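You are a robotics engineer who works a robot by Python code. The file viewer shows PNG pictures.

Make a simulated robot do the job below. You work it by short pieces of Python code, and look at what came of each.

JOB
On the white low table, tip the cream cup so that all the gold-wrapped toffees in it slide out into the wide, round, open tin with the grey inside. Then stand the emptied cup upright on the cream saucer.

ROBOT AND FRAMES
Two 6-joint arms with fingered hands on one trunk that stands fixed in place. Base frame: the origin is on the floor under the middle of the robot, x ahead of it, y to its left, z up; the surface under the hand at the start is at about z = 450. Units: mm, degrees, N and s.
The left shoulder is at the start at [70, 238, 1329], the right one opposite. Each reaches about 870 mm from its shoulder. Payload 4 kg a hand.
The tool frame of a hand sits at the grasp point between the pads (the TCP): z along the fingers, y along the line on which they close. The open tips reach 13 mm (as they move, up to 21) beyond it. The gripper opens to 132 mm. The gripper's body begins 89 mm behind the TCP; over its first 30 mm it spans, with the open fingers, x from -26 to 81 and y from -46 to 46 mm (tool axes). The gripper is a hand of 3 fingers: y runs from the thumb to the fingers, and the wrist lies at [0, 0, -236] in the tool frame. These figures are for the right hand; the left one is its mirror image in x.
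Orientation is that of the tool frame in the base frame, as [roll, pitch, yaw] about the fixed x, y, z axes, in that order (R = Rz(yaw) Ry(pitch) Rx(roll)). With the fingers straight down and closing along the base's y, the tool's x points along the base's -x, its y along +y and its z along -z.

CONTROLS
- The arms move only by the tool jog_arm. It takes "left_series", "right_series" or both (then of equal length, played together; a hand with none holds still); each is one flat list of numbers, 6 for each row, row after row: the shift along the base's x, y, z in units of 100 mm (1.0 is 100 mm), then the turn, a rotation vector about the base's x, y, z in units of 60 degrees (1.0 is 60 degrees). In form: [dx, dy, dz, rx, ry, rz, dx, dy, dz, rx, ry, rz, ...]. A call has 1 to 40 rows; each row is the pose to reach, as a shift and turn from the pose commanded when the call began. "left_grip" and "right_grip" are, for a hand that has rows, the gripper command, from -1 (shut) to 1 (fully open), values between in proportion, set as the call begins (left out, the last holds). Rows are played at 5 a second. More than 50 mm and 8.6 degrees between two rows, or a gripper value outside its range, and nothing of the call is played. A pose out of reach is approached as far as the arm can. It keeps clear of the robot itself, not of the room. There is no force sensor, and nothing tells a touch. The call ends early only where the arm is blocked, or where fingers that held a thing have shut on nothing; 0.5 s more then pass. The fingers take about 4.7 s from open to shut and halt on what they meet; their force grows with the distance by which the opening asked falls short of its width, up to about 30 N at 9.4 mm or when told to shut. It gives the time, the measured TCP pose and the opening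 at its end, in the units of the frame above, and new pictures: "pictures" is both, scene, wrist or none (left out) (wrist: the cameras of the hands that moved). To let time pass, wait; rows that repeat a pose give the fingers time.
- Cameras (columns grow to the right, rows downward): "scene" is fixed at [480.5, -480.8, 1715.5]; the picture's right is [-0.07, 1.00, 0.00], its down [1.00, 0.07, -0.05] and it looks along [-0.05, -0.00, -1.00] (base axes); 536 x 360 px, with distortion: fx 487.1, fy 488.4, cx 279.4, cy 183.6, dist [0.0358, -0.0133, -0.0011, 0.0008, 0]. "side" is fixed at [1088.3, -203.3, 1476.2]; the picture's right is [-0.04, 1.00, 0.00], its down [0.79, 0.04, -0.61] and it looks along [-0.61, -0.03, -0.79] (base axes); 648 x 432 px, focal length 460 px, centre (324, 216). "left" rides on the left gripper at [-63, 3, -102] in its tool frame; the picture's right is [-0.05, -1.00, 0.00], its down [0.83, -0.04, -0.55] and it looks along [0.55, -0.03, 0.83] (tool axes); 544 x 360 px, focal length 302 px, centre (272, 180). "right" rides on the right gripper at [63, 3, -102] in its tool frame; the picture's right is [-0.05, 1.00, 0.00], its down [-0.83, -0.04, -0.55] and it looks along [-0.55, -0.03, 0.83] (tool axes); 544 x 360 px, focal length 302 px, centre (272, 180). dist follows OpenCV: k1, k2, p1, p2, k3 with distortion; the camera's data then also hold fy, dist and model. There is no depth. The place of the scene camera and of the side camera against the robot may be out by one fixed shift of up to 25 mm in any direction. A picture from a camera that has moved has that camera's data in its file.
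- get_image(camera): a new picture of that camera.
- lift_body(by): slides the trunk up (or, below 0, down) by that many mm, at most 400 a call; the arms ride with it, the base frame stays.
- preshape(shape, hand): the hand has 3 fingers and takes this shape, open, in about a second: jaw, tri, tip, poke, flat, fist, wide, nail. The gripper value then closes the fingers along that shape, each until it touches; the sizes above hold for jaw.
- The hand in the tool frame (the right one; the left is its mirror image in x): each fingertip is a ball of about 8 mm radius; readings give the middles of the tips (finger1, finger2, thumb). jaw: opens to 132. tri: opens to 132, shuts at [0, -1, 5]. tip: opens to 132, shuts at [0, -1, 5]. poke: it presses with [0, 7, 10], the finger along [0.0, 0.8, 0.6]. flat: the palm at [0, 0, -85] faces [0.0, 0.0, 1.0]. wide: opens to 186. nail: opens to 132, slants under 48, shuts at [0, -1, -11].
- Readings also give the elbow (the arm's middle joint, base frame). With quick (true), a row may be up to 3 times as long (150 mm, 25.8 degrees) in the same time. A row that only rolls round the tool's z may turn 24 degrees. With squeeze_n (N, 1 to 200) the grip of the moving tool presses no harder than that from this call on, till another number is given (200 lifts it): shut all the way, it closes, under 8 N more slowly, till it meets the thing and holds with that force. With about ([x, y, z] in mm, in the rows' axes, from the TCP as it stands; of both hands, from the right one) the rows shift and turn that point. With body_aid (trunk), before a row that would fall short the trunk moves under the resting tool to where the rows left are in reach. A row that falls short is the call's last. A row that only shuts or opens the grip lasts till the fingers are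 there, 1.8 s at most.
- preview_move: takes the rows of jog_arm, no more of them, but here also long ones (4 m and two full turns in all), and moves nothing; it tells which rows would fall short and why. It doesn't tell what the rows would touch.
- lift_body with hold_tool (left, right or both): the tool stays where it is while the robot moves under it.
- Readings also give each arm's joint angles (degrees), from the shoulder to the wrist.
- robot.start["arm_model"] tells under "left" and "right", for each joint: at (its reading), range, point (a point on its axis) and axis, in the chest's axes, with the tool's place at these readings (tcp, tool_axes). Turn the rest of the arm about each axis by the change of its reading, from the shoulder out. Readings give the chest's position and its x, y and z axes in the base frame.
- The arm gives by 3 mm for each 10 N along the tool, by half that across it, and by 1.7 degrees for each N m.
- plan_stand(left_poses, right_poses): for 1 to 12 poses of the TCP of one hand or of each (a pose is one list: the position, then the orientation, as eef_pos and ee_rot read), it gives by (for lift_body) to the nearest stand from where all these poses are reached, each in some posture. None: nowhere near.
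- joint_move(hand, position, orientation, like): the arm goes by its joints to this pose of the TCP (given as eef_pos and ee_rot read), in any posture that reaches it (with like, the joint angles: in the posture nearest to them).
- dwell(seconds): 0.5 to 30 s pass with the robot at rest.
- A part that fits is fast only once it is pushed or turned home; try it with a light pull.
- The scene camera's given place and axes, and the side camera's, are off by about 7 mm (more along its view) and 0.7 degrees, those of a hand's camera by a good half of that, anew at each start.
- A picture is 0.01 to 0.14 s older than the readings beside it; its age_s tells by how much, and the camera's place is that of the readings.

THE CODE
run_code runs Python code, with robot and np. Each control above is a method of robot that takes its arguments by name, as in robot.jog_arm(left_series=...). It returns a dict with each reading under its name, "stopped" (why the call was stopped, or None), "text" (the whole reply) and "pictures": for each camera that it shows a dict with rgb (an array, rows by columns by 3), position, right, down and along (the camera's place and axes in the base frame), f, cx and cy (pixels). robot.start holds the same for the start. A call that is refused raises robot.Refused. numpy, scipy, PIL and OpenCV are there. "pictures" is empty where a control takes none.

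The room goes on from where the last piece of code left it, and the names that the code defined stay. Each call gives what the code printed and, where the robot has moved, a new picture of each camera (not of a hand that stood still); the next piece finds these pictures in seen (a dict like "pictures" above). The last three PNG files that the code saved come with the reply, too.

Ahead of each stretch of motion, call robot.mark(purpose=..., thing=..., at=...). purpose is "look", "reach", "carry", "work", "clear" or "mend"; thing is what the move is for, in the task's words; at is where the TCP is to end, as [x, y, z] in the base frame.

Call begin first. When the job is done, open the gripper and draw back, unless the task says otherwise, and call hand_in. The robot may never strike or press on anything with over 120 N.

Request:
begin()

```text
The code runs in /workdir/runs/start0.
t: 0.0
left_eef_pos: [432.7, 237.7, 883.2]
left_ee_rot: [179.9, -0.1, -180.0]
left_finger_gap: 131.7
left_shape: jaw
left_fingertips: [[-12.0, 73.8, 5.2], [11.3, 74.7, 4.6], [0.3, -75.3, 4.4]]
left_joint angles: [5.9, 0.1, 0.0, 109.2, 0.1, -115.1, 90.0]
left_elbow: [133.2, 237.4, 1011.1]
right_eef_pos: [229.7, -711.9, 772.9]
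right_ee_rot: [179.9, -0.1, 179.9]
right_finger_gap: 131.7
right_shape: jaw
right_fingertips: [[12.0, 74.2, 5.0], [-12.5, 74.2, 5.6], [0.0, -75.0, 4.3]]
right_joint angles: [-23.5, 64.2, 0.0, 55.0, 83.2, -56.2, -128.5]
right_elbow: [43.6, -521.8, 1189.4]
trunk travel left (down, up): [-775.0, 165.0]
chest position: [2.9, -1.2, 1329.3]
chest axes: [[1.0, 0.0, -0.0013], [0.0, 1.0, 0.0014], [0.0013, -0.0014, 1.0]]
at 0 s; pictures: scene, right, left, side
```

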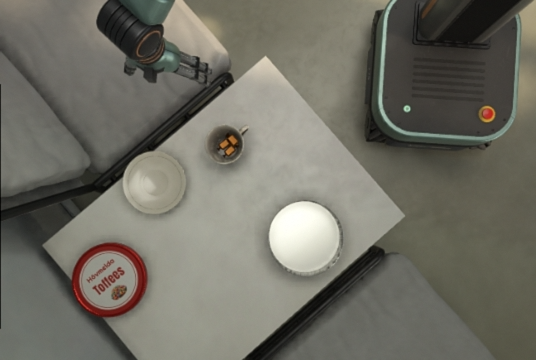

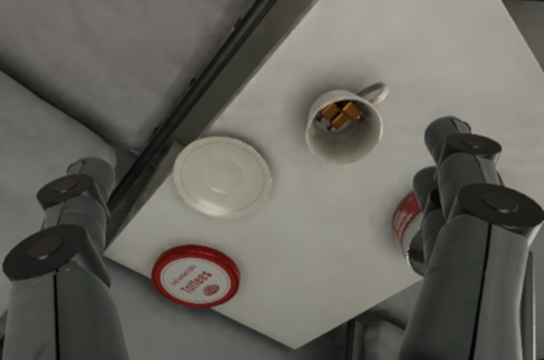

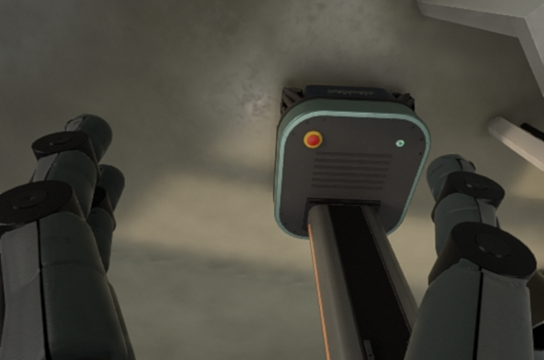

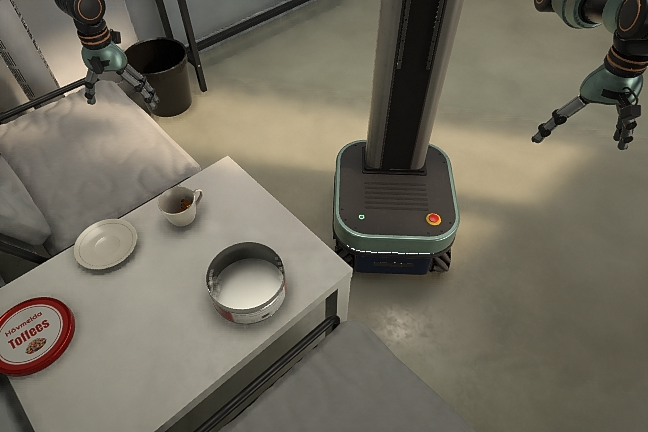

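```python
import cv2, json
from PIL import Image
S=robot.start
print(S.keys())
for k,p in S['pictures'].items():
    print(k,{a:(b if a!='rgb' else b.shape) for a,b in p.items()})
print(S['arm_model'])
def crop(p,box,s,name):
    im=Image.fromarray(p['rgb']).crop(box)
    im=im.resize((im.width*s,im.height*s),Image.BICUBIC); im.save(name)
P=S['pictures']
crop(P['scene'],(110,110,270,230),7,'a.png')
crop(P['side'],(60,170,220,280),7,'b.png')
crop(P['right'],(280,60,410,180),8,'c.png')
```

```text
dict_keys(['stopped', 'text', 't', 'left_eef_pos', 'left_ee_rot', 'left_finger_gap', 'left_shape', 'left_fingertips', 'left_joint angles', 'left_elbow', 'right_eef_pos', 'right_ee_rot', 'right_finger_gap', 'right_shape', 'right_fingertips', 'right_joint angles', 'right_elbow', 'trunk travel left (down, up)', 'chest position', 'chest axes', 'pictures', 'arm_model'])
scene {'position': array([ 480.5, -480.8, 1715.5]), 'right': array([-0.0685,  0.9977,  0.    ]), 'down': array([ 0.9962,  0.0684, -0.0539]), 'along': array([-0.0538, -0.0037, -0.9985]), 'f': 487.1, 'cx': 279.4, 'cy': 183.6, 'fy': 488.4, 'dist': array([ 0.0358, -0.0133, -0.0011,  0.0008,  0.    ]), 'model': 'radial', 'age_s': 0.052, 'rgb': (360, 536, 3)}
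right {'position': array([ 166.9, -710.4,  874.8]), 'right': array([0.051 , 0.9987, 0.0018]), 'down': array([ 0.8305, -0.0434,  0.5553]), 'along': array([ 0.5546, -0.0268, -0.8317]), 'f': 301.6, 'cx': 272.0, 'cy': 180.0, 'age_s': 0.047, 'rgb': (360, 544, 3)}
left {'position': array([496.2, 239.7, 984.6]), 'right': array([ 0.0512, -0.9986, -0.0021]), 'down': array([-0.8299, -0.0437,  0.5561]), 'along': array([-0.5555, -0.0268, -0.8311]), 'f': 301.6, 'cx': 272.0, 'cy': 180.0, 'age_s': 0.023, 'rgb': (360, 544, 3)}
side {'position': array([1088.3, -203.3, 1476.2]), 'right': array([-0.0445,  0.999 ,  0.    ]), 'down': array([ 0.7923,  0.0353, -0.6091]), 'along': array([-0.6085, -0.0271, -0.7931]), 'f': 460.4, 'cx': 324.0, 'cy': 216.0, 'age_s': 0.062, 'rgb': (432, 648, 3)}
{'left': {'at': [5.93, 0.11, 0.0, 109.15, 0.13, -115.06, 90.05], 'range': [[-66.0, 170.0], [-23.0, 147.0], [0.0, 0.0], [2.0, 144.0], [-164.0, 164.0], [-115.0, 115.0], [-172.0, 172.0]], 'point': [[68.2, 169.8, 0.3], [68.2, 239.6, 0.2], [78.3, 239.6, -95.4], [131.5, 239.7, -315.5], [235.6, 239.7, -299.6], [429.7, 239.7, -208.4], [429.8, 239.6, -263.4]], 'axis': [[0.0, -1.0, 0.0014], [0.9945, 0.0001, 0.1046], [0.0, 0.0, 0.0], [0.0002, -1.0, -0.0004], [-0.9051, 0.0, -0.4251], [-0.0008, -1.0, 0.0017], [-0.0017, 0.0017, 1.0]], 'slides': [False, False, False, False, False, False, False], 'tcp': [430.1, 239.3, -444.8], 'tool_axes': [[-1.0, 0.0, -0.0017], [0.0, 1.0, -0.0017], [0.0017, -0.0017, -1.0]]}, 'right': {'at': [-23.48, 64.15, 0.0, 54.99, 83.24, -56.21, -128.46], 'range': [[-66.0, 170.0], [-23.0, 147.0], [0.0, 0.0], [2.0, 144.0], [-164.0, 164.0], [-115.0, 115.0], [-172.0, 172.0]], 'point': [[68.2, -166.0, 0.8], [68.2, -235.8, 0.9], [51.6, -322.4, -37.5], [40.1, -524.5, -138.9], [86.0, -598.7, -197.8], [225.9,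 -709.7, -316.7], [226.0, -709.7, -371.7]], 'axis': [[0.0, -1.0, 0.0014], [-0.9177, 0.0006, 0.3973], [0.0, 0.0, 0.0], [0.3575, -0.4348, 0.8265], [0.6522, -0.5172, -0.5542], [-0.6217, -0.7833, -0.0007], [0.0022, -0.0009, -1.0]], 'slides': [False, False, False, False, False, False, False], 'tcp': [226.4, -709.9, -553.0], 'tool_axes': [[-1.0, -0.0004, -0.0022], [-0.0004, 1.0, -0.0009], [0.0022, -0.0009, -1.0]]}}
at 0 s; pictures: a.png, b.png, c.png
```

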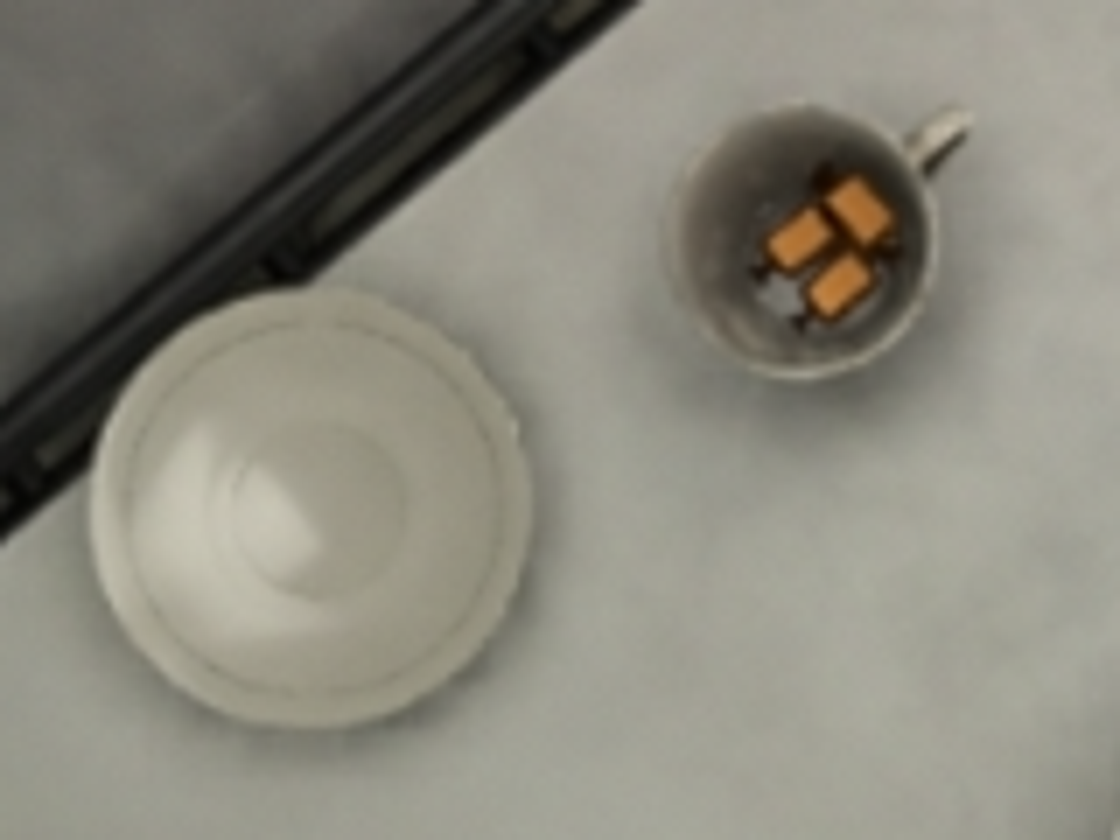

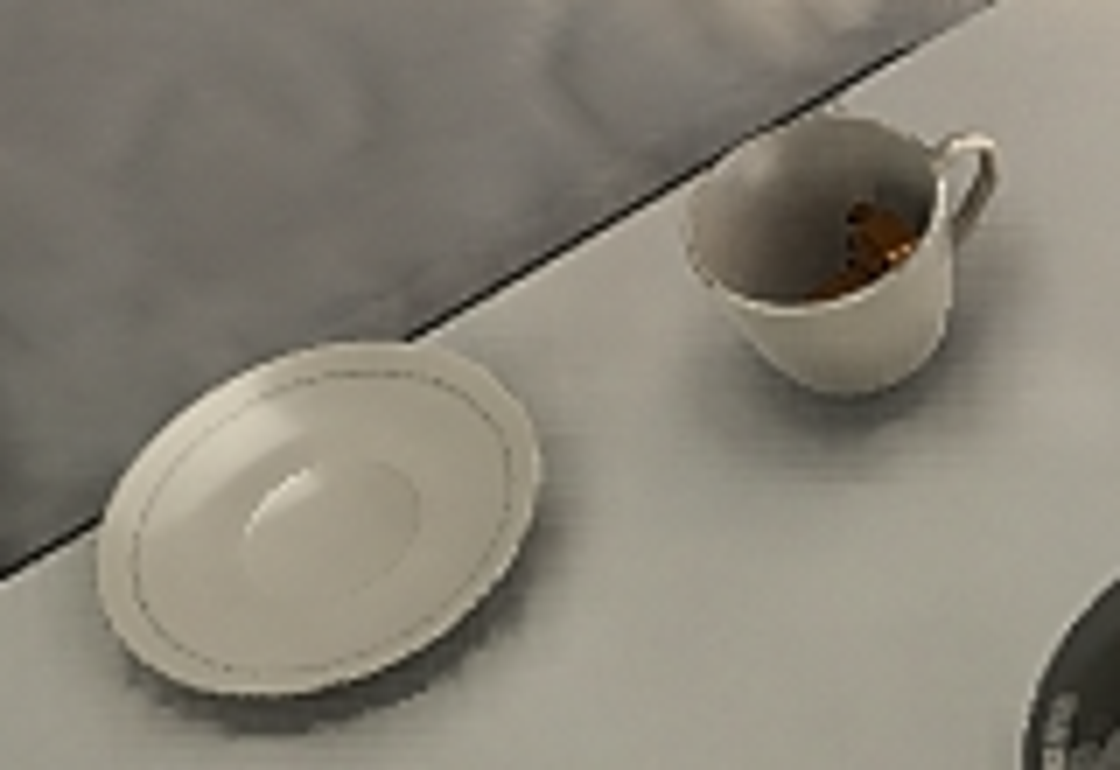

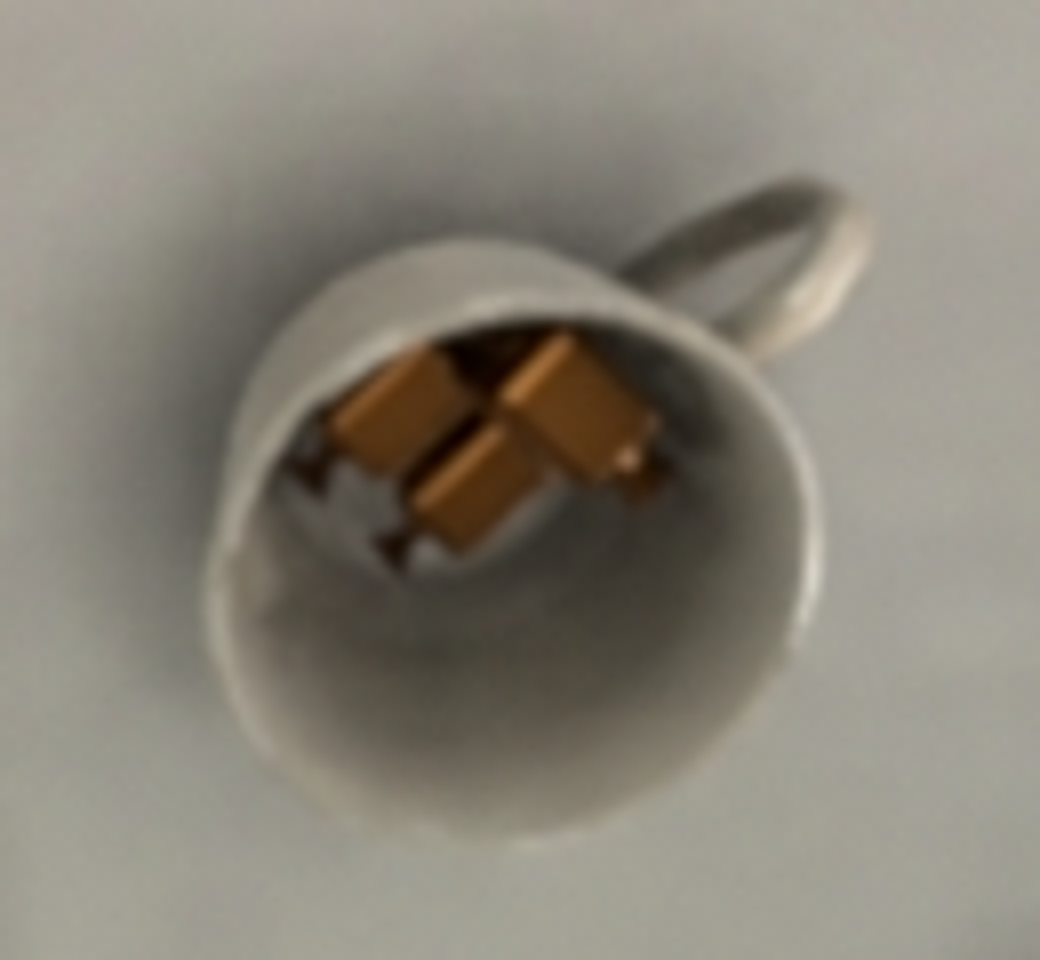

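```python
from scipy.spatial.transform import Rotation as Rot
from scipy.optimize import least_squares
def ray(p,u,v):
    fx=p['f']; fy=p.get('fy',fx)
    if 'dist' in p:
        K=np.array([[fx,0,p['cx']],[0,fy,p['cy']],[0,0,1]])
        x,y=cv2.undistortPoints(np.array([[[u,v]]],float),K,np.array(p['dist'])).ravel()
    else: x,y=(u-p['cx'])/fx,(v-p['cy'])/fy
    d=x*p['right']+y*p['down']+p['along']
    return np.array(p['position'],float),d/np.linalg.norm(d)
def proj(p,X):
    X=np.atleast_2d(X)-p['position']
    z=X@p['along']; x=X@p['right']/z; y=X@p['down']/z
    if 'dist' in p:
        k1,k2,p1,p2,k3=p['dist']; r2=x*x+y*y; s=1+k1*r2+k2*r2**2+k3*r2**3
        x,y=x*s+2*p1*x*y+p2*(r2+2*x*x), y*s+p1*(r2+2*y*y)+2*p2*x*y
    return np.c_[p['cx']+p['f']*x,p['cy']+p.get('fy',p['f'])*y]
def onz(p,u,v,z):
    o,d=ray(p,u,v); return o+d*(z-o[2])/d[2]
def tri(obs):
    A=np.zeros((3,3));b=np.zeros(3); rs=[ray(*o) for o in obs]
    for o,d in rs:
        M=np.eye(3)-np.outer(d,d);A+=M;b+=M@o
    X=np.linalg.solve(A,b)
    return X.round(1),[round(np.linalg.norm(np.cross(X-o,d)),1) for o,d in rs]
crop(P['scene'],(250,170,420,300),6,'a.png')
crop(P['side'],(190,220,370,340),6,'b.png')
crop(P['right'],(90,110,290,320),5,'c.png')
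```

```text
at 0 s; pictures: a.png, b.png, c.png
```

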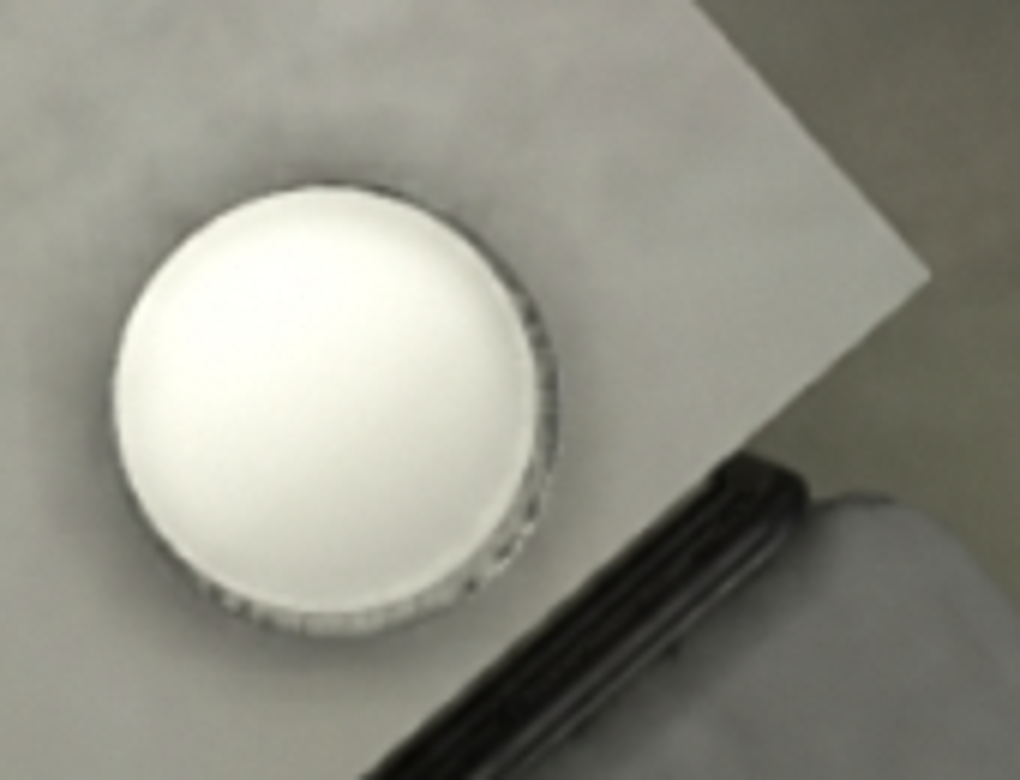

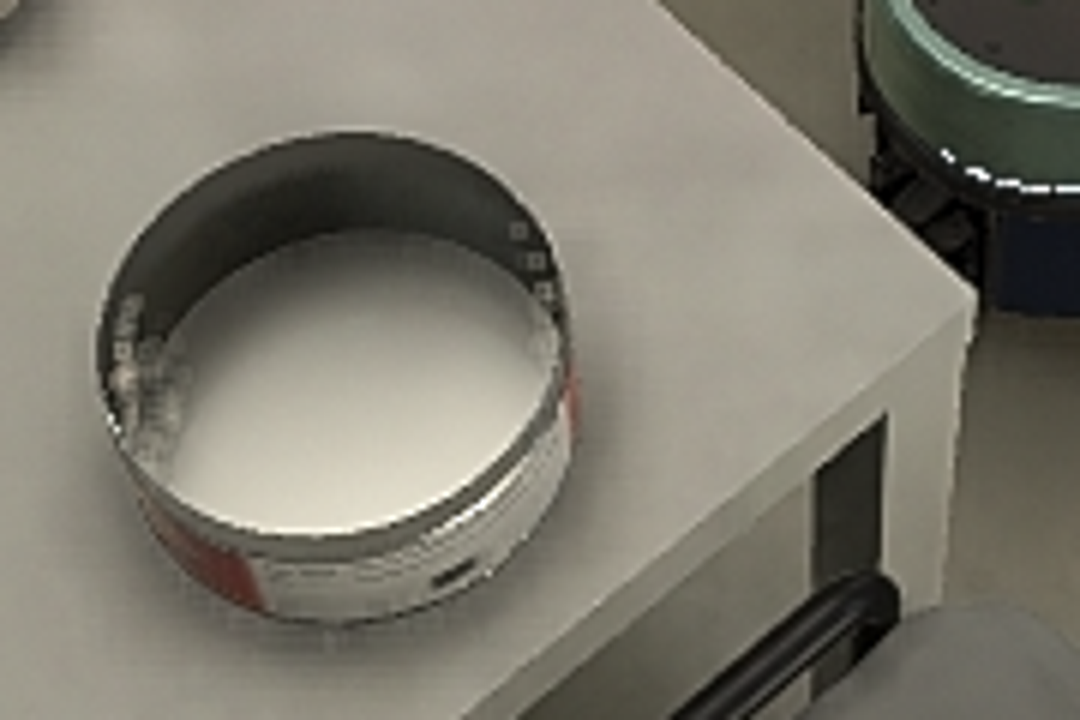

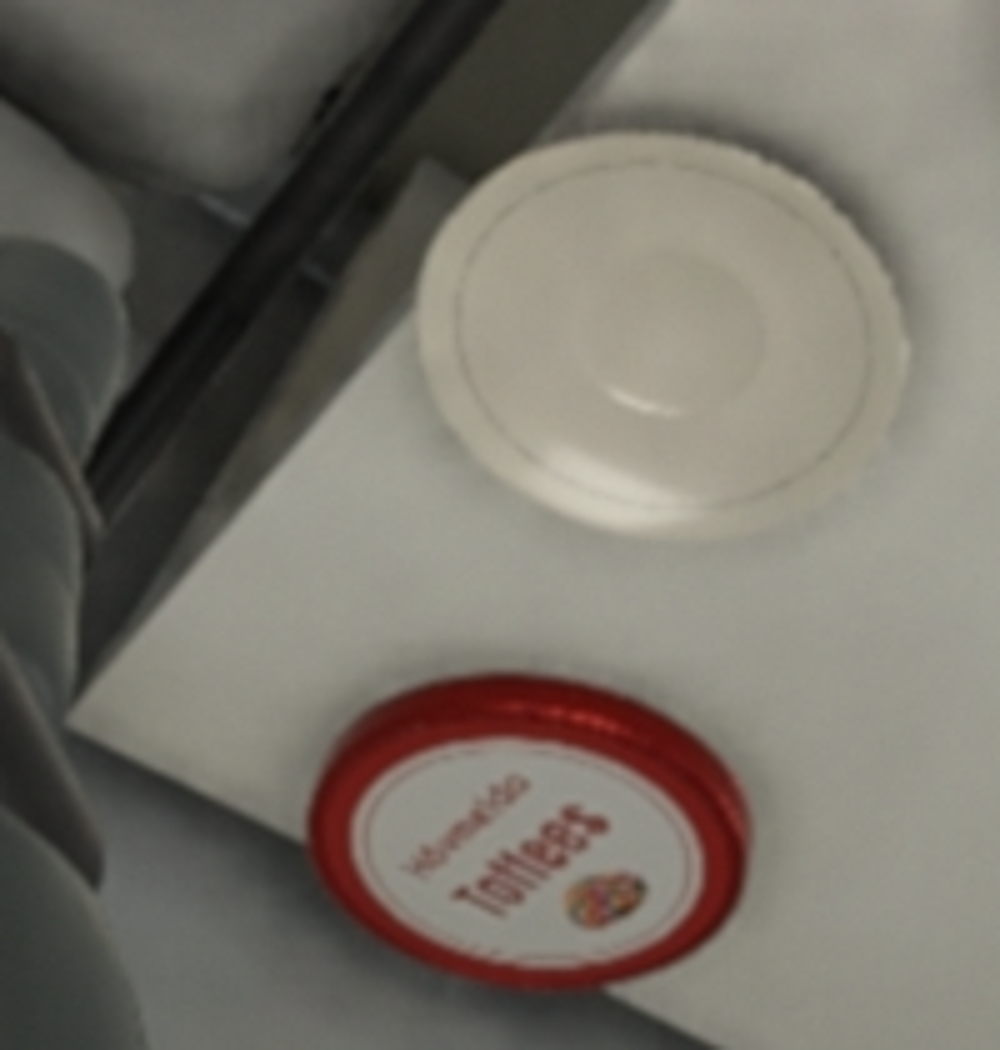

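```python
def C(pts,x0,y0,s): return np.array(pts,float)/s+[x0,y0]
obs={
 'cup':{'scene':C([(800,100),(675,235),(800,378),(936,240),(710,140),(895,140),(710,335),(895,338)],110,110,7),
        'side':C([(688,225),(715,283),(790,311),(870,292),(925,250),(944,195),(915,138),(835,112),(760,132),(705,180)],60,170,7),
        'right':C([(540,298),(400,338),(280,440),(212,590),(250,730),(370,822),(520,842),(680,785),(790,660),(818,540),(770,395),(660,320)],280,60,8)},
 'saucer':{'scene':C([(310,286),(90,505),(310,727),(532,505),(155,350),(467,350),(155,662),(467,662)],110,110,7),
        'side':C([(360,341),(480,372),(541,470),(490,580),(380,665),(260,695),(140,655),(98,555),(150,450),(250,372)],60,170,7),
        'right':C([(630,131),(500,165),(418,300),(470,445),(580,520),(680,539),(820,495),(908,355),(860,235),(760,158)],90,110,5)},
 'tin':{'scene':C([(335,180),(110,405),(335,636),(560,410),(495,250),(495,570),(175,570)],250,170,6),
        'side':C([(350,130),(200,185),(98,350),(150,480),(300,538),(450,500),(550,400),(569,320),(530,210),(450,150)],190,220,6)},
 'tinbot':{'scene':C([(325,187),(114,400),(325,611),(537,400),(475,550)],250,170,6),
        'side':C([(370,229),(250,258),(170,330),(480,255),(545,320)],190,220,6)},
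 'well':{'scene':C([(320,420),(233,505),(318,598),(406,508)],110,110,7),
        'side':C([(245,535),(310,470),(365,460),(420,515),(380,578),(300,600)],60,170,7),
        'right':C([(670,250),(572,330),(660,412),(767,335),(610,392)],90,110,5)},
}
pts={'cA':{'scene':(266.5,56.5),'side':(227.5,156.5)},
     'cB':{'scene':(250+932/6,170+274/6),'side':(190+976/6,220+295/6)},
     'cC':{'scene':(42.5,246),'right':(90+68/5,110+720/5)},
     'lidlogo':{'scene':(119.5,293),'side':(36.5,346.5),'right':(90+606/5,110+900/5)},
     'handle':{'scene':(110+965/7,110+120/7),'side':(60+990/7,170+145/7),'right':(280+855/8,60+215/8)},
     't1':{'scene':(110+858/7,110+208/7),'right':(280+585/8,60+405/8)},
     't2':{'scene':(110+840/7,110+287/7),'right':(280+480/8,60+495/8)},
}
for k,o in pts.items(): print(k,tri([(P[c],*uv) for c,uv in o.items()]))
def fitc(o,cams,x0):
    def res(x):
        return [ (np.linalg.norm(onz(cams[c],u,v,x[2])[:2]-x[:2])-x[3]) for c,ps in o.items() for u,v in ps]
    r=least_squares(res,x0); return r.x.round(1),np.std(r.fun).round(1)
x0={'cup':[320,-620,520,45],'saucer':[420,-800,470,80],'tin':[550,-410,520,90],'tinbot':[550,-410,450,90],'well':[420,-800,460,30]}
for k in obs: print(k,fitc(obs[k],P,x0[k]))
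def Rm(rpy): return Rot.from_euler('xyz',rpy,degrees=True).as_matrix()
for h in ('left','right'):
    T=np.array(S[h+'_eef_pos'])+np.array(S[h+'_fingertips'])@Rm(S[h+'_ee_rot']).T
    print(h,proj(P['scene'],T).round(1).tolist(),proj(P['side'],T).round(1).tolist())
crop(P['scene'],(90,0,230,100),8,'a.png')
crop(P['side'],(60,20,180,125),8,'b.png')
crop(P['side'],(520,60,648,165),8,'c.png')
```

```text
cA (array([  84.6, -544.9,  455.7]), [np.float64(3.1), np.float64(3.1)])
cB (array([ 472.9, -156.5,  454.3]), [np.float64(0.4), np.float64(0.4)])
cC (array([  615.1, -1079.4,   447.2]), [np.float64(3.1), np.float64(3.1)])
lidlogo (array([ 716.4, -869.9,  467.7]), [np.float64(0.6), np.float64(2.3), np.float64(1.7)])
handle (array([ 280.7, -575.8,  515.1]), [np.float64(3.0), np.float64(1.8), np.float64(2.8)])
t1 (array([ 313.9, -611. ,  499.6]), [np.float64(1.1), np.float64(1.1)])
t2 (array([ 340.1, -619.6,  471.7]), [np.float64(2.4), np.float64(2.4)])
cup (array([ 330. , -627.3,  534.6,   46.8]), np.float64(1.8))
saucer (array([ 432.2, -804.8,  472.2,   79.1]), np.float64(1.8))
tin (array([ 543.3, -412.5,  529.1,   91.6]), np.float64(0.7))
tinbot (array([ 544.2, -413.8,  460.1,   89.9]), np.float64(1.0))
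well (array([ 432.7, -804.2,  460.9,   32. ]), np.float64(1.5))
left [[752.8, 221.2], [754.0, 207.3], [662.2, 207.8]] [[617.4, 147.1], [613.8, 138.2], [534.4, 139.8]]
right [[209.0, 70.7], [208.1, 83.2], [132.6, 71.1]] [[159.1, 101.8], [156.4, 108.6], [95.9, 103.0]]
at 0 s; pictures: a.png, b.png, c.png
```

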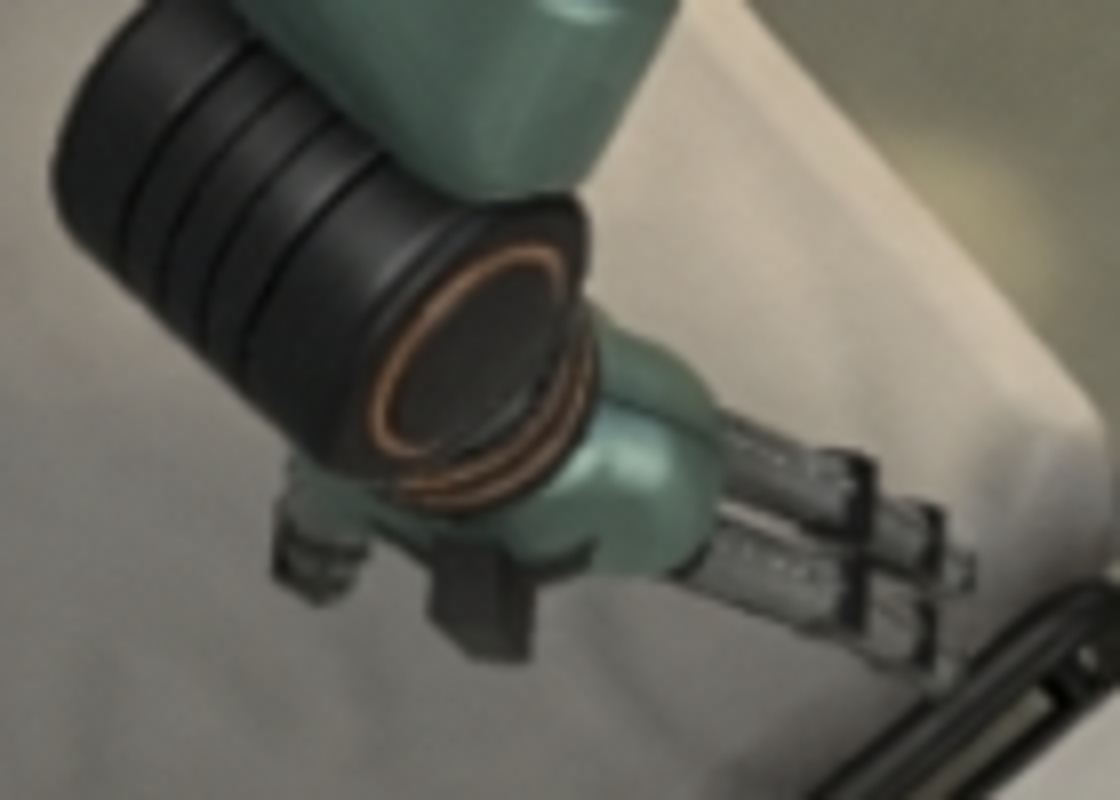

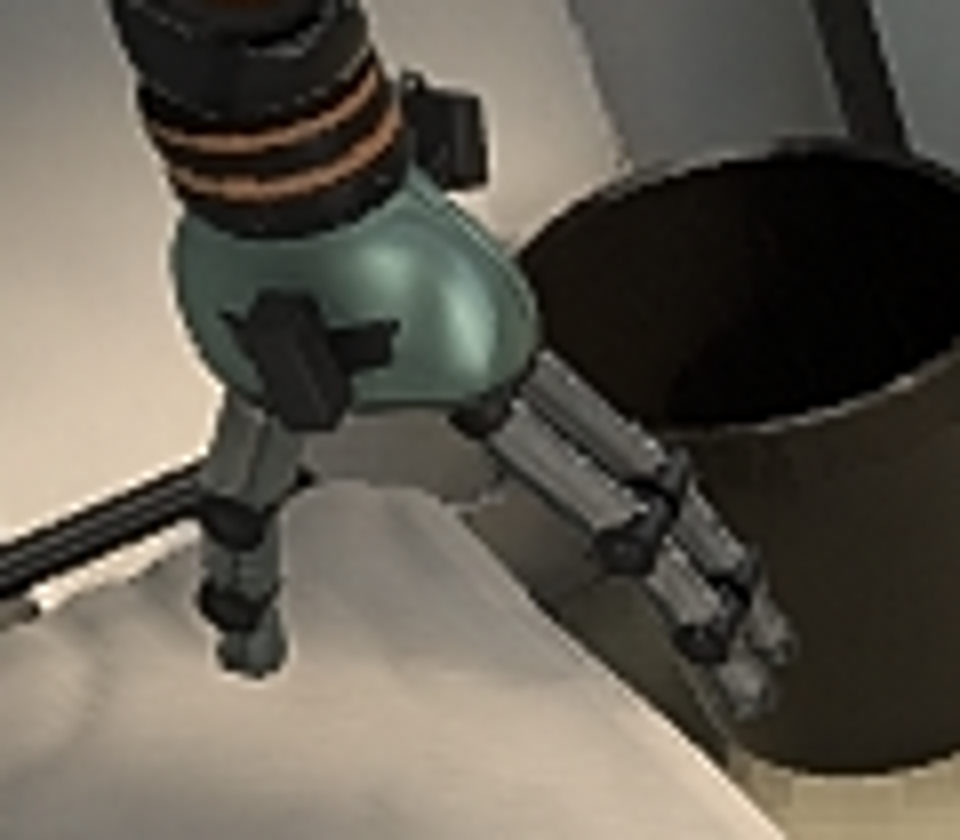

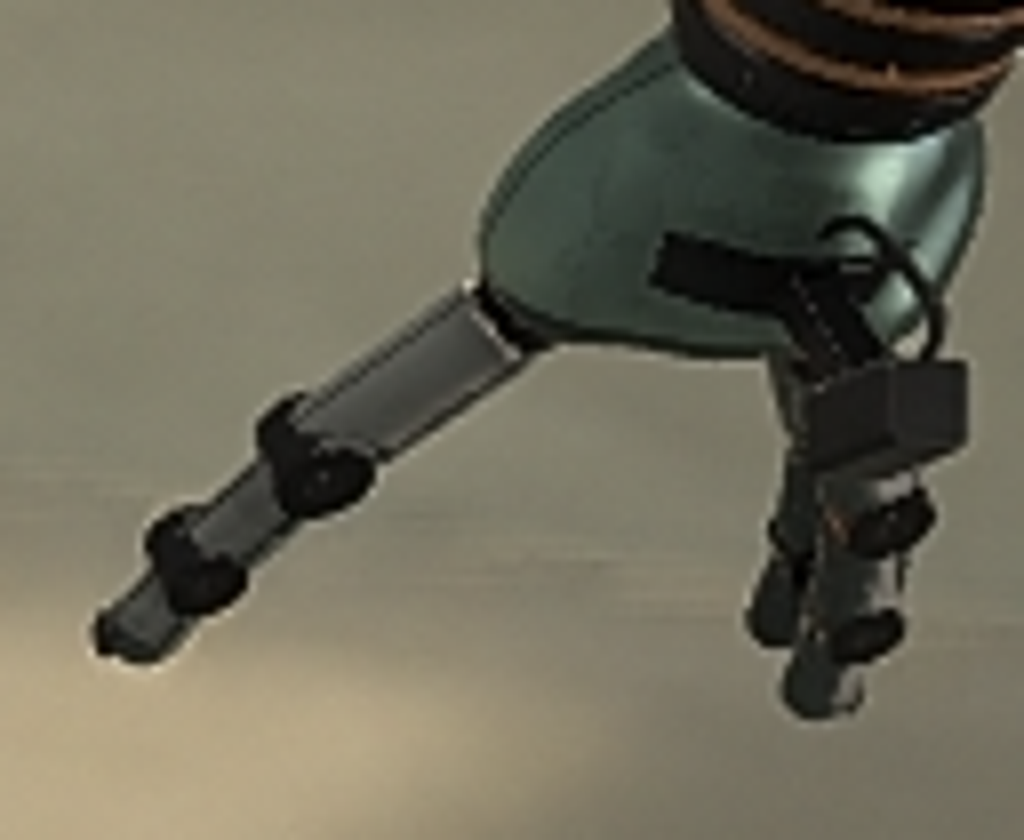

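```python
def tips(S,h): return np.array(S[h+'_eef_pos'])+np.array(S[h+'_fingertips'])@Rm(S[h+'_ee_rot']).T
TL,TR=tips(S,'left'),tips(S,'right')
known=[('side',TL[0],(520+822/8,60+685/8)),('side',TL[1],(520+780/8,60+615/8)),('side',TL[2],(520+133/8,60+632/8)),
 ('side',TR[0],(60+768/8,20+640/8)),('side',TR[1],(60+745/8,20+690/8)),('side',TR[2],(60+252/8,20+648/8)),
 ('scene',TR[0],(90+948/8,568/8)),('scene',TR[1],(90+938/8,665/8))]
def adj(p,x):
    q=dict(p); R=Rot.from_rotvec(np.radians(x[3:6])).as_matrix()
    q['position']=p['position']+x[:3]
    for a in ('right','down','along'): q[a]=R@p[a]
    return q
names=['scene','side','right']; ck=list(obs); pk=[k for k in pts if k not in('t1','t2')]
def unpack(x):
    sh=x[:3]; cams={}
    for i,n in enumerate(names):
        d=x[3+6*i:9+6*i].copy()
        if n!='right': d[:3]+=sh
        cams[n]=adj(P[n],d)
    o=21; cs={k:x[o+4*i:o+4*i+4] for i,k in enumerate(ck)}; o+=4*len(ck)
    ps={k:x[o+3*i:o+3*i+3] for i,k in enumerate(pk)}
    return cams,cs,ps
def res(x):
    cams,cs,ps=unpack(x); r=list(x[:3]/12)
    for i,n in enumerate(names):
        s=.55 if n=='right' else 1
        r+=list(x[3+6*i:6+6*i]/(5*s))+list(x[6+6*i:9+6*i]/(.45*s))
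    for k in ck:
        c=cs[k]
        for n,pp in obs[k].items():
            sc=np.linalg.norm(cams[n]['position']-c[:3])/cams[n]['f']
            r+=[(np.linalg.norm(onz(cams[n],u,v,c[2])[:2]-c[:2])-c[3])/sc/.6 for u,v in pp]
    for k in pk:
        for n,uv in pts[k].items(): r+=list((proj(cams[n],ps[k])[0]-uv)/(1.5 if k=='handle' else .8))
    for n,X,uv in known: r+=list((proj(cams[n],X)[0]-uv)/.8)
    r+=[(ps['cA'][2]-ps['cB'][2])/1,(ps['cA'][2]-ps['cC'][2])/1]
    return np.array(r)
xi=np.r_[np.zeros(21),np.concatenate([fitc(obs[k],P,x0[k])[0] for k in ck]),np.concatenate([tri([(P[c],*uv) for c,uv in pts[k].items()])[0] for k in pk])]
r=least_squares(res,xi); cams,cs,ps=unpack(r.x)
np.set_printoptions(precision=1,suppress=True)
print(r.x[:21],np.std(r.fun)); print(cs);print(ps)
print(np.sqrt(np.diag(np.linalg.inv(r.jac.T@r.jac)))[21:])
Image.fromarray(P['side']['rgb']).resize((1296,864),Image.BICUBIC).save('a.png')
Image.fromarray(P['scene']['rgb']).resize((1340,900),Image.BICUBIC).save('b.png')
Image.fromarray(P['right']['rgb']).resize((1360,900),Image.BICUBIC).save('c.png')
```

```text
[ -9.2  -0.8 -10.    0.1  -0.4  -2.    0.1  -0.3   0.4  -1.7   0.3   0.3
   0.1  -0.2  -0.   -4.5   3.2   2.8   0.    0.1   0.1] 0.5424533887167801
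{'cup': array([ 328.5, -623.2,  529.7,   46.8]), 'saucer': array([ 431. , -800.4,  468.2,   79. ]), 'tin': array([ 538.9, -410.5,  522.5,   91.1]), 'tinbot': array([ 540. , -411.8,  453.1,   89.7]), 'well': array([ 431.6, -799.8,  456.8,   32.1])}
{'cA': array([  82. , -543.7,  445.7]), 'cB': array([ 467.6, -155.6,  445.7]), 'cC': array([  613.8, -1074.5,   445.7]), 'lidlogo': array([ 713. , -863.8,  467.1]), 'handle': array([ 278.2, -572.1,  509.6])}
[1.5 1.2 2.2 0.3 1.6 1.8 2.6 0.4 1.8 1.2 3.  0.4 2.  1.3 3.7 0.8 1.6 1.8
 2.7 0.4 3.3 2.2 3.9 2.7 1.9 4.  3.1 3.7 3.9 2.1 2.5 3.4 2.3 2.  4.4]
at 0 s; pictures: a.png, b.png, c.png
```

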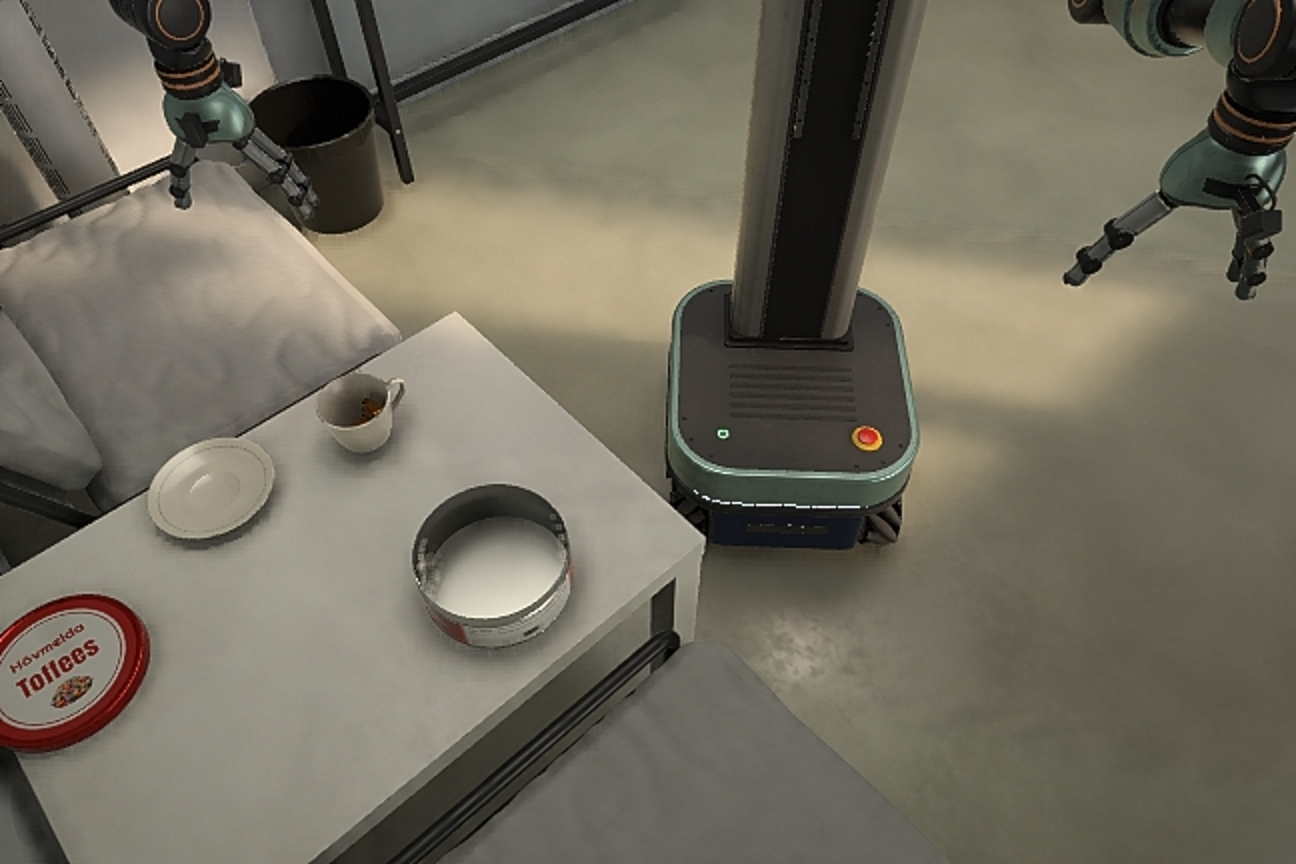

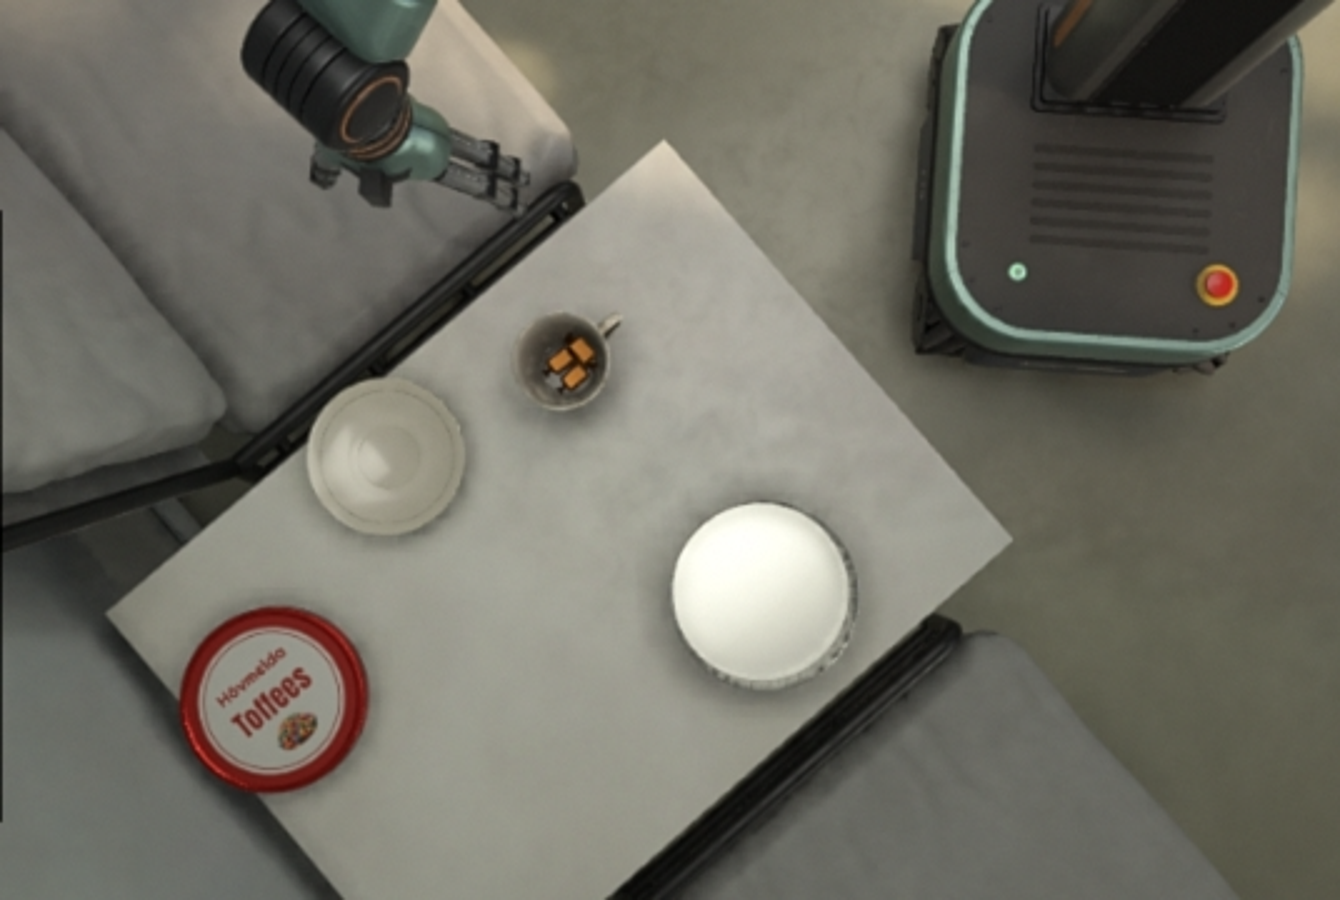

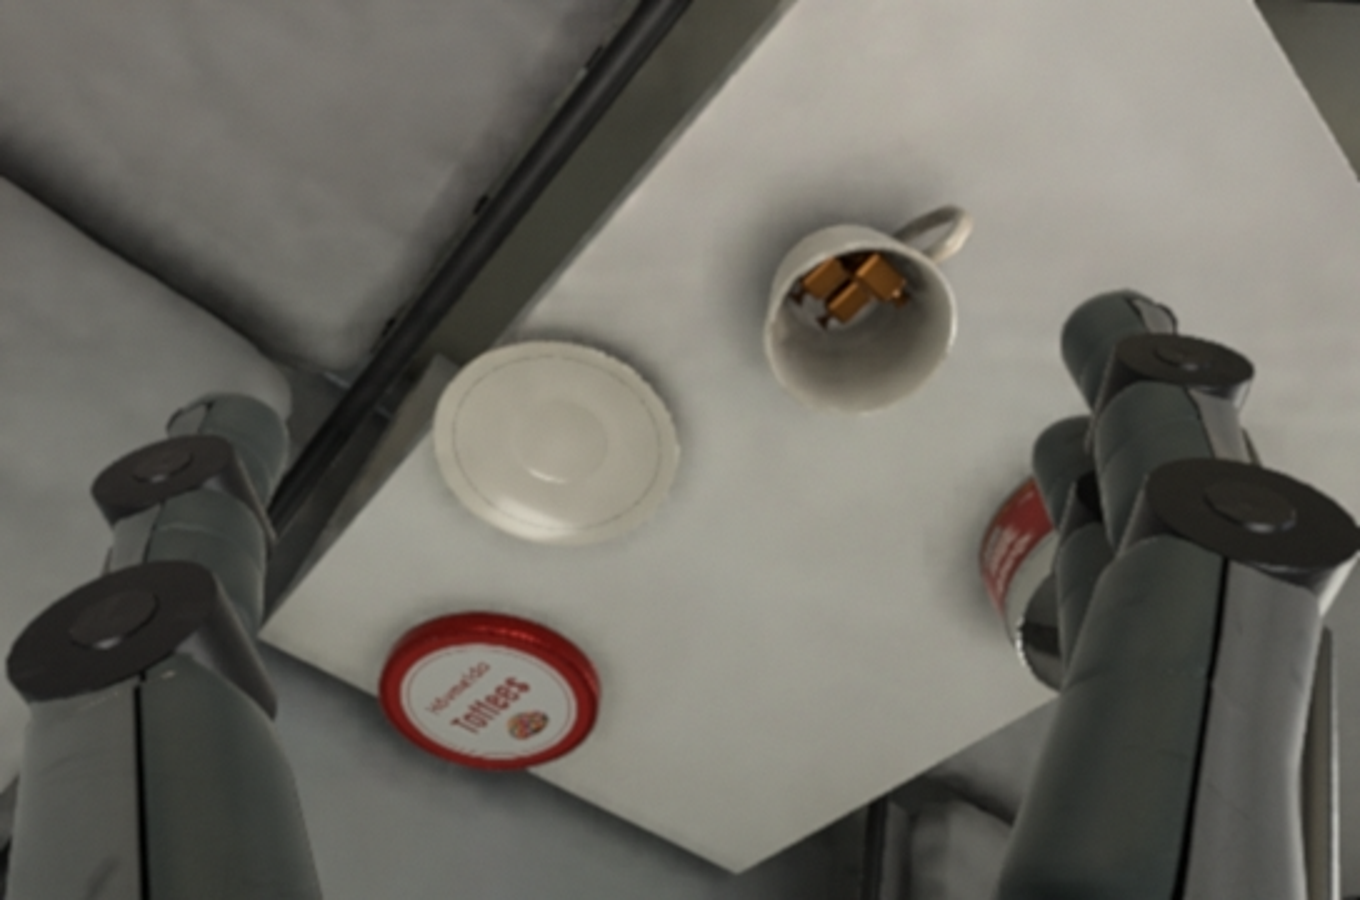

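```python
camx=r.x.copy()
cupc=cs['cup'][:2]
def overlay(p,circles,box,s,name,extra=()):
    im=np.array(Image.fromarray(p['rgb']).crop(box).resize(((box[2]-box[0])*s,(box[3]-box[1])*s),Image.BICUBIC))
    t=np.linspace(0,2*np.pi,90)
    for c in circles:
        X=np.c_[c[0]+c[3]*np.cos(t),c[1]+c[3]*np.sin(t),np.full(90,c[2])]
        uv=(proj(p,X)-box[:2])*s
        cv2.polylines(im,[uv.astype(np.int32)],True,(0,255,0),1)
    for X in extra:
        uv=(proj(p,X)-box[:2])*s
        cv2.polylines(im,[uv.astype(np.int32)],False,(255,0,0),1)
        for a in uv: cv2.circle(im,tuple(a.astype(int).tolist()),2,(255,0,0),-1)
    Image.fromarray(im).save(name)
prof=[(529.7,46.8),(510,44.5),(490,42),(470,38),(458,32),(449,26)]
hd=np.array([np.cos(np.radians(135)),np.sin(np.radians(135))])
H=np.array([[*(cupc+hd*a),z] for a,z in[(46,518),(62,522),(73,512),(72,497),(58,480),(40,470)]])
overlay(cams['side'],[(*cupc,z,q) for z,q in prof],(145,175,215,235),14,'a.png',[H])
overlay(cams['right'],[(*cupc,z,q) for z,q in prof],(290,70,400,175),9,'b.png',[H])
# chair rails
print('rail R end',tri([(cams['scene'],945/2.5,625/2.5),(cams['side'],668/2,640/2)]))
print('cushion L corner',tri([(cams['scene'],572/2.5,150/2.5),(cams['side'],398/2,335/2)]))
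for z in (350,400,450,500): print(z,onz(cams['scene'],565/2.5,190/2.5,z),onz(cams['scene'],240/2.5,462/2.5,z),onz(cams['right'],665/2.5,0,z),onz(cams['right'],285/2.5,510/2.5,z))
AM=S['arm_model']['right']
def fk(q,dz=0,full=False):
    R=np.eye(3);t=np.zeros(3);pp=[]
    for i in range(7):
        p=np.array(AM['point'][i]);pp.append(R@p+t)
        if i==2: continue
        a=np.array(AM['axis'][i]);a=a/np.linalg.norm(a)
        Ri=Rot.from_rotvec(a*np.radians(q[i]-AM['at'][i])).as_matrix()
        t=R@(p-Ri@p)+t;R=R@Ri
    c=np.array(S['chest position'])+[0,0,dz];A=np.array(S['chest axes']).T
    X=c+A@(R@np.array(AM['tcp'])+t);RR=A@R@np.array(AM['tool_axes']).T
    if full: return X,RR,[c+A@p for p in pp]
    return X,RR
print(fk(S['right_joint angles'],0,True))
idx=[0,1,3,4,5,6]
def ik(X,R,q0,dz):
    def f(v):
        q=np.zeros(7);q[idx]=v;x,r_=fk(q,dz)
        return np.r_[x-X,200*Rot.from_matrix(r_@R.T).as_rotvec()]
    s=least_squares(f,np.array(q0,float)[idx],method='lm');q=np.zeros(7);q[idx]=s.x
    return q,np.linalg.norm(s.fun)
def grasp_R(az,p,up=True):
    a,p=np.radians([az,p]);z=np.array([np.cos(p)*np.cos(a),np.cos(p)*np.sin(a),-np.sin(p)])
    y=np.array([np.sin(a),-np.cos(a),0])*(1 if up else -1)
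    return np.c_[np.cross(y,z),y,z]
for dz in (-200,-300,-400,-500):
    for nm,X in (('cup',[328,-623,503]),('saucer',[431,-800,510]),('tin',[520,-450,590])):
        R=grasp_R(-45,25 if nm!='tin' else 5)
        q,e=ik(np.array(X),R,[-20,30,0,70,80,-40,0],dz)
        pp=fk(q,dz,True)[2]
        print(dz,nm,q,round(e,1),pp[3],pp[5])
```

```text
rail R end (array([ 566.6, -199.4,  351.2]), [np.float64(0.6), np.float64(0.6)])
cushion L corner (array([  81.6, -646.5,  390.5]), [np.float64(0.9), np.float64(0.9)])
350 [ 115.6 -656.7  350. ] [ 446.4 -990.9  350. ] [ 187.7 -716.2  350. ] [  558.9 -1075.7   350. ]
400 [ 128.7 -650.3  400. ] [ 447.4 -972.1  400. ] [ 185.3 -715.4  400. ] [  521.3 -1040.8   400. ]
450 [ 141.9 -643.8  450. ] [ 448.3 -953.3  450. ] [ 182.9 -714.5  450. ] [  483.7 -1005.9   450. ]
500 [ 155.  -637.3  500. ] [ 449.2 -934.5  500. ] [ 180.5 -713.7  500. ] [ 446.1 -971.   500. ]
(array([ 228.6, -710.8,  775.3]), array([[-1., -0.,  0.],
       [-0.,  1., -0.],
       [-0., -0., -1.]]), [array([  71.1, -167.2, 1329.8]), array([  71.1, -237. , 1329.8]), array([  54.5, -323.6, 1291.4]), array([  42.9, -525.6, 1189.9]), array([  88.7, -599.8, 1130.8]), array([ 228.5, -710.6, 1011.6]), array([ 228.5, -710.6,  956.6])])
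-200 cup [-20.1  27.1   0.   57.6  87.5  29.4  56.4] 0.0 [   1.1 -383.   851.5] [ 176.5 -471.6  602.9]
-200 saucer [ 17.2  37.    0.   10.7  27.9  15.3 109.4] 50.8 [ 175.5 -430.   894.1] [ 278.2 -620.   662.2]
-200 tin [ 1.4  5.1  0.  54.5 68.6 48.1 42.4] 0.0 [ 108.9 -265.3  811.3] [ 353.5 -283.6  610.6]
-300 cup [-37.7  40.6   0.   88.2 123.8  39.   31.9] 0.0 [ -53.9 -445.8  818.9] [ 176.5 -471.6  602.9]
-300 saucer [ 2.5 43.8  0.  35.7 69.4  9.2 78.3] 0.0 [ 111.2 -459.   800. ] [ 279.5 -648.6  609.9]
-300 tin [-8.6  7.1  0.  85.5 91.  44.5 13.6] 0.0 [  52.9 -276.8  710.8] [ 353.5 -283.6  610.6]
-400 cup [-61.2  74.6   0.  109.5 144.3  62.3  47. ] 0.0 [  10.6 -546.   862.5] [ 176.5 -471.6  602.9]
-400 saucer [-92.4 118.3   0.   67.8 157.4  45.8 101. ] 0.0 [ 221.9 -519.2  893.4] [ 279.5 -648.6  609.9]
-400 tin [-11.6  10.3   0.  106.5 110.9  48.8 -10.5] 0.0 [  36.8 -294.5  614.8] [ 353.5 -283.6  610.6]
-500 cup [-66.2  90.    0.  119.2 154.1  87.   52.3] 53.1 [  83.2 -557.6  802.4] [ 200.1 -429.9  537. ]
-500 saucer [-47.6  90.    0.   79.4 158.6  35.7  50.5] 25.6 [  91.3 -557.6  807.7] [ 296.7 -644.8  582.6]
-500 tin [ -9.   15.1   0.  122.  126.8  58.9 -29.3] 0.0 [  52.2 -320.7  519.4] [ 353.5 -283.6  610.6]
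at 0 s; pictures: a.png, b.png
```

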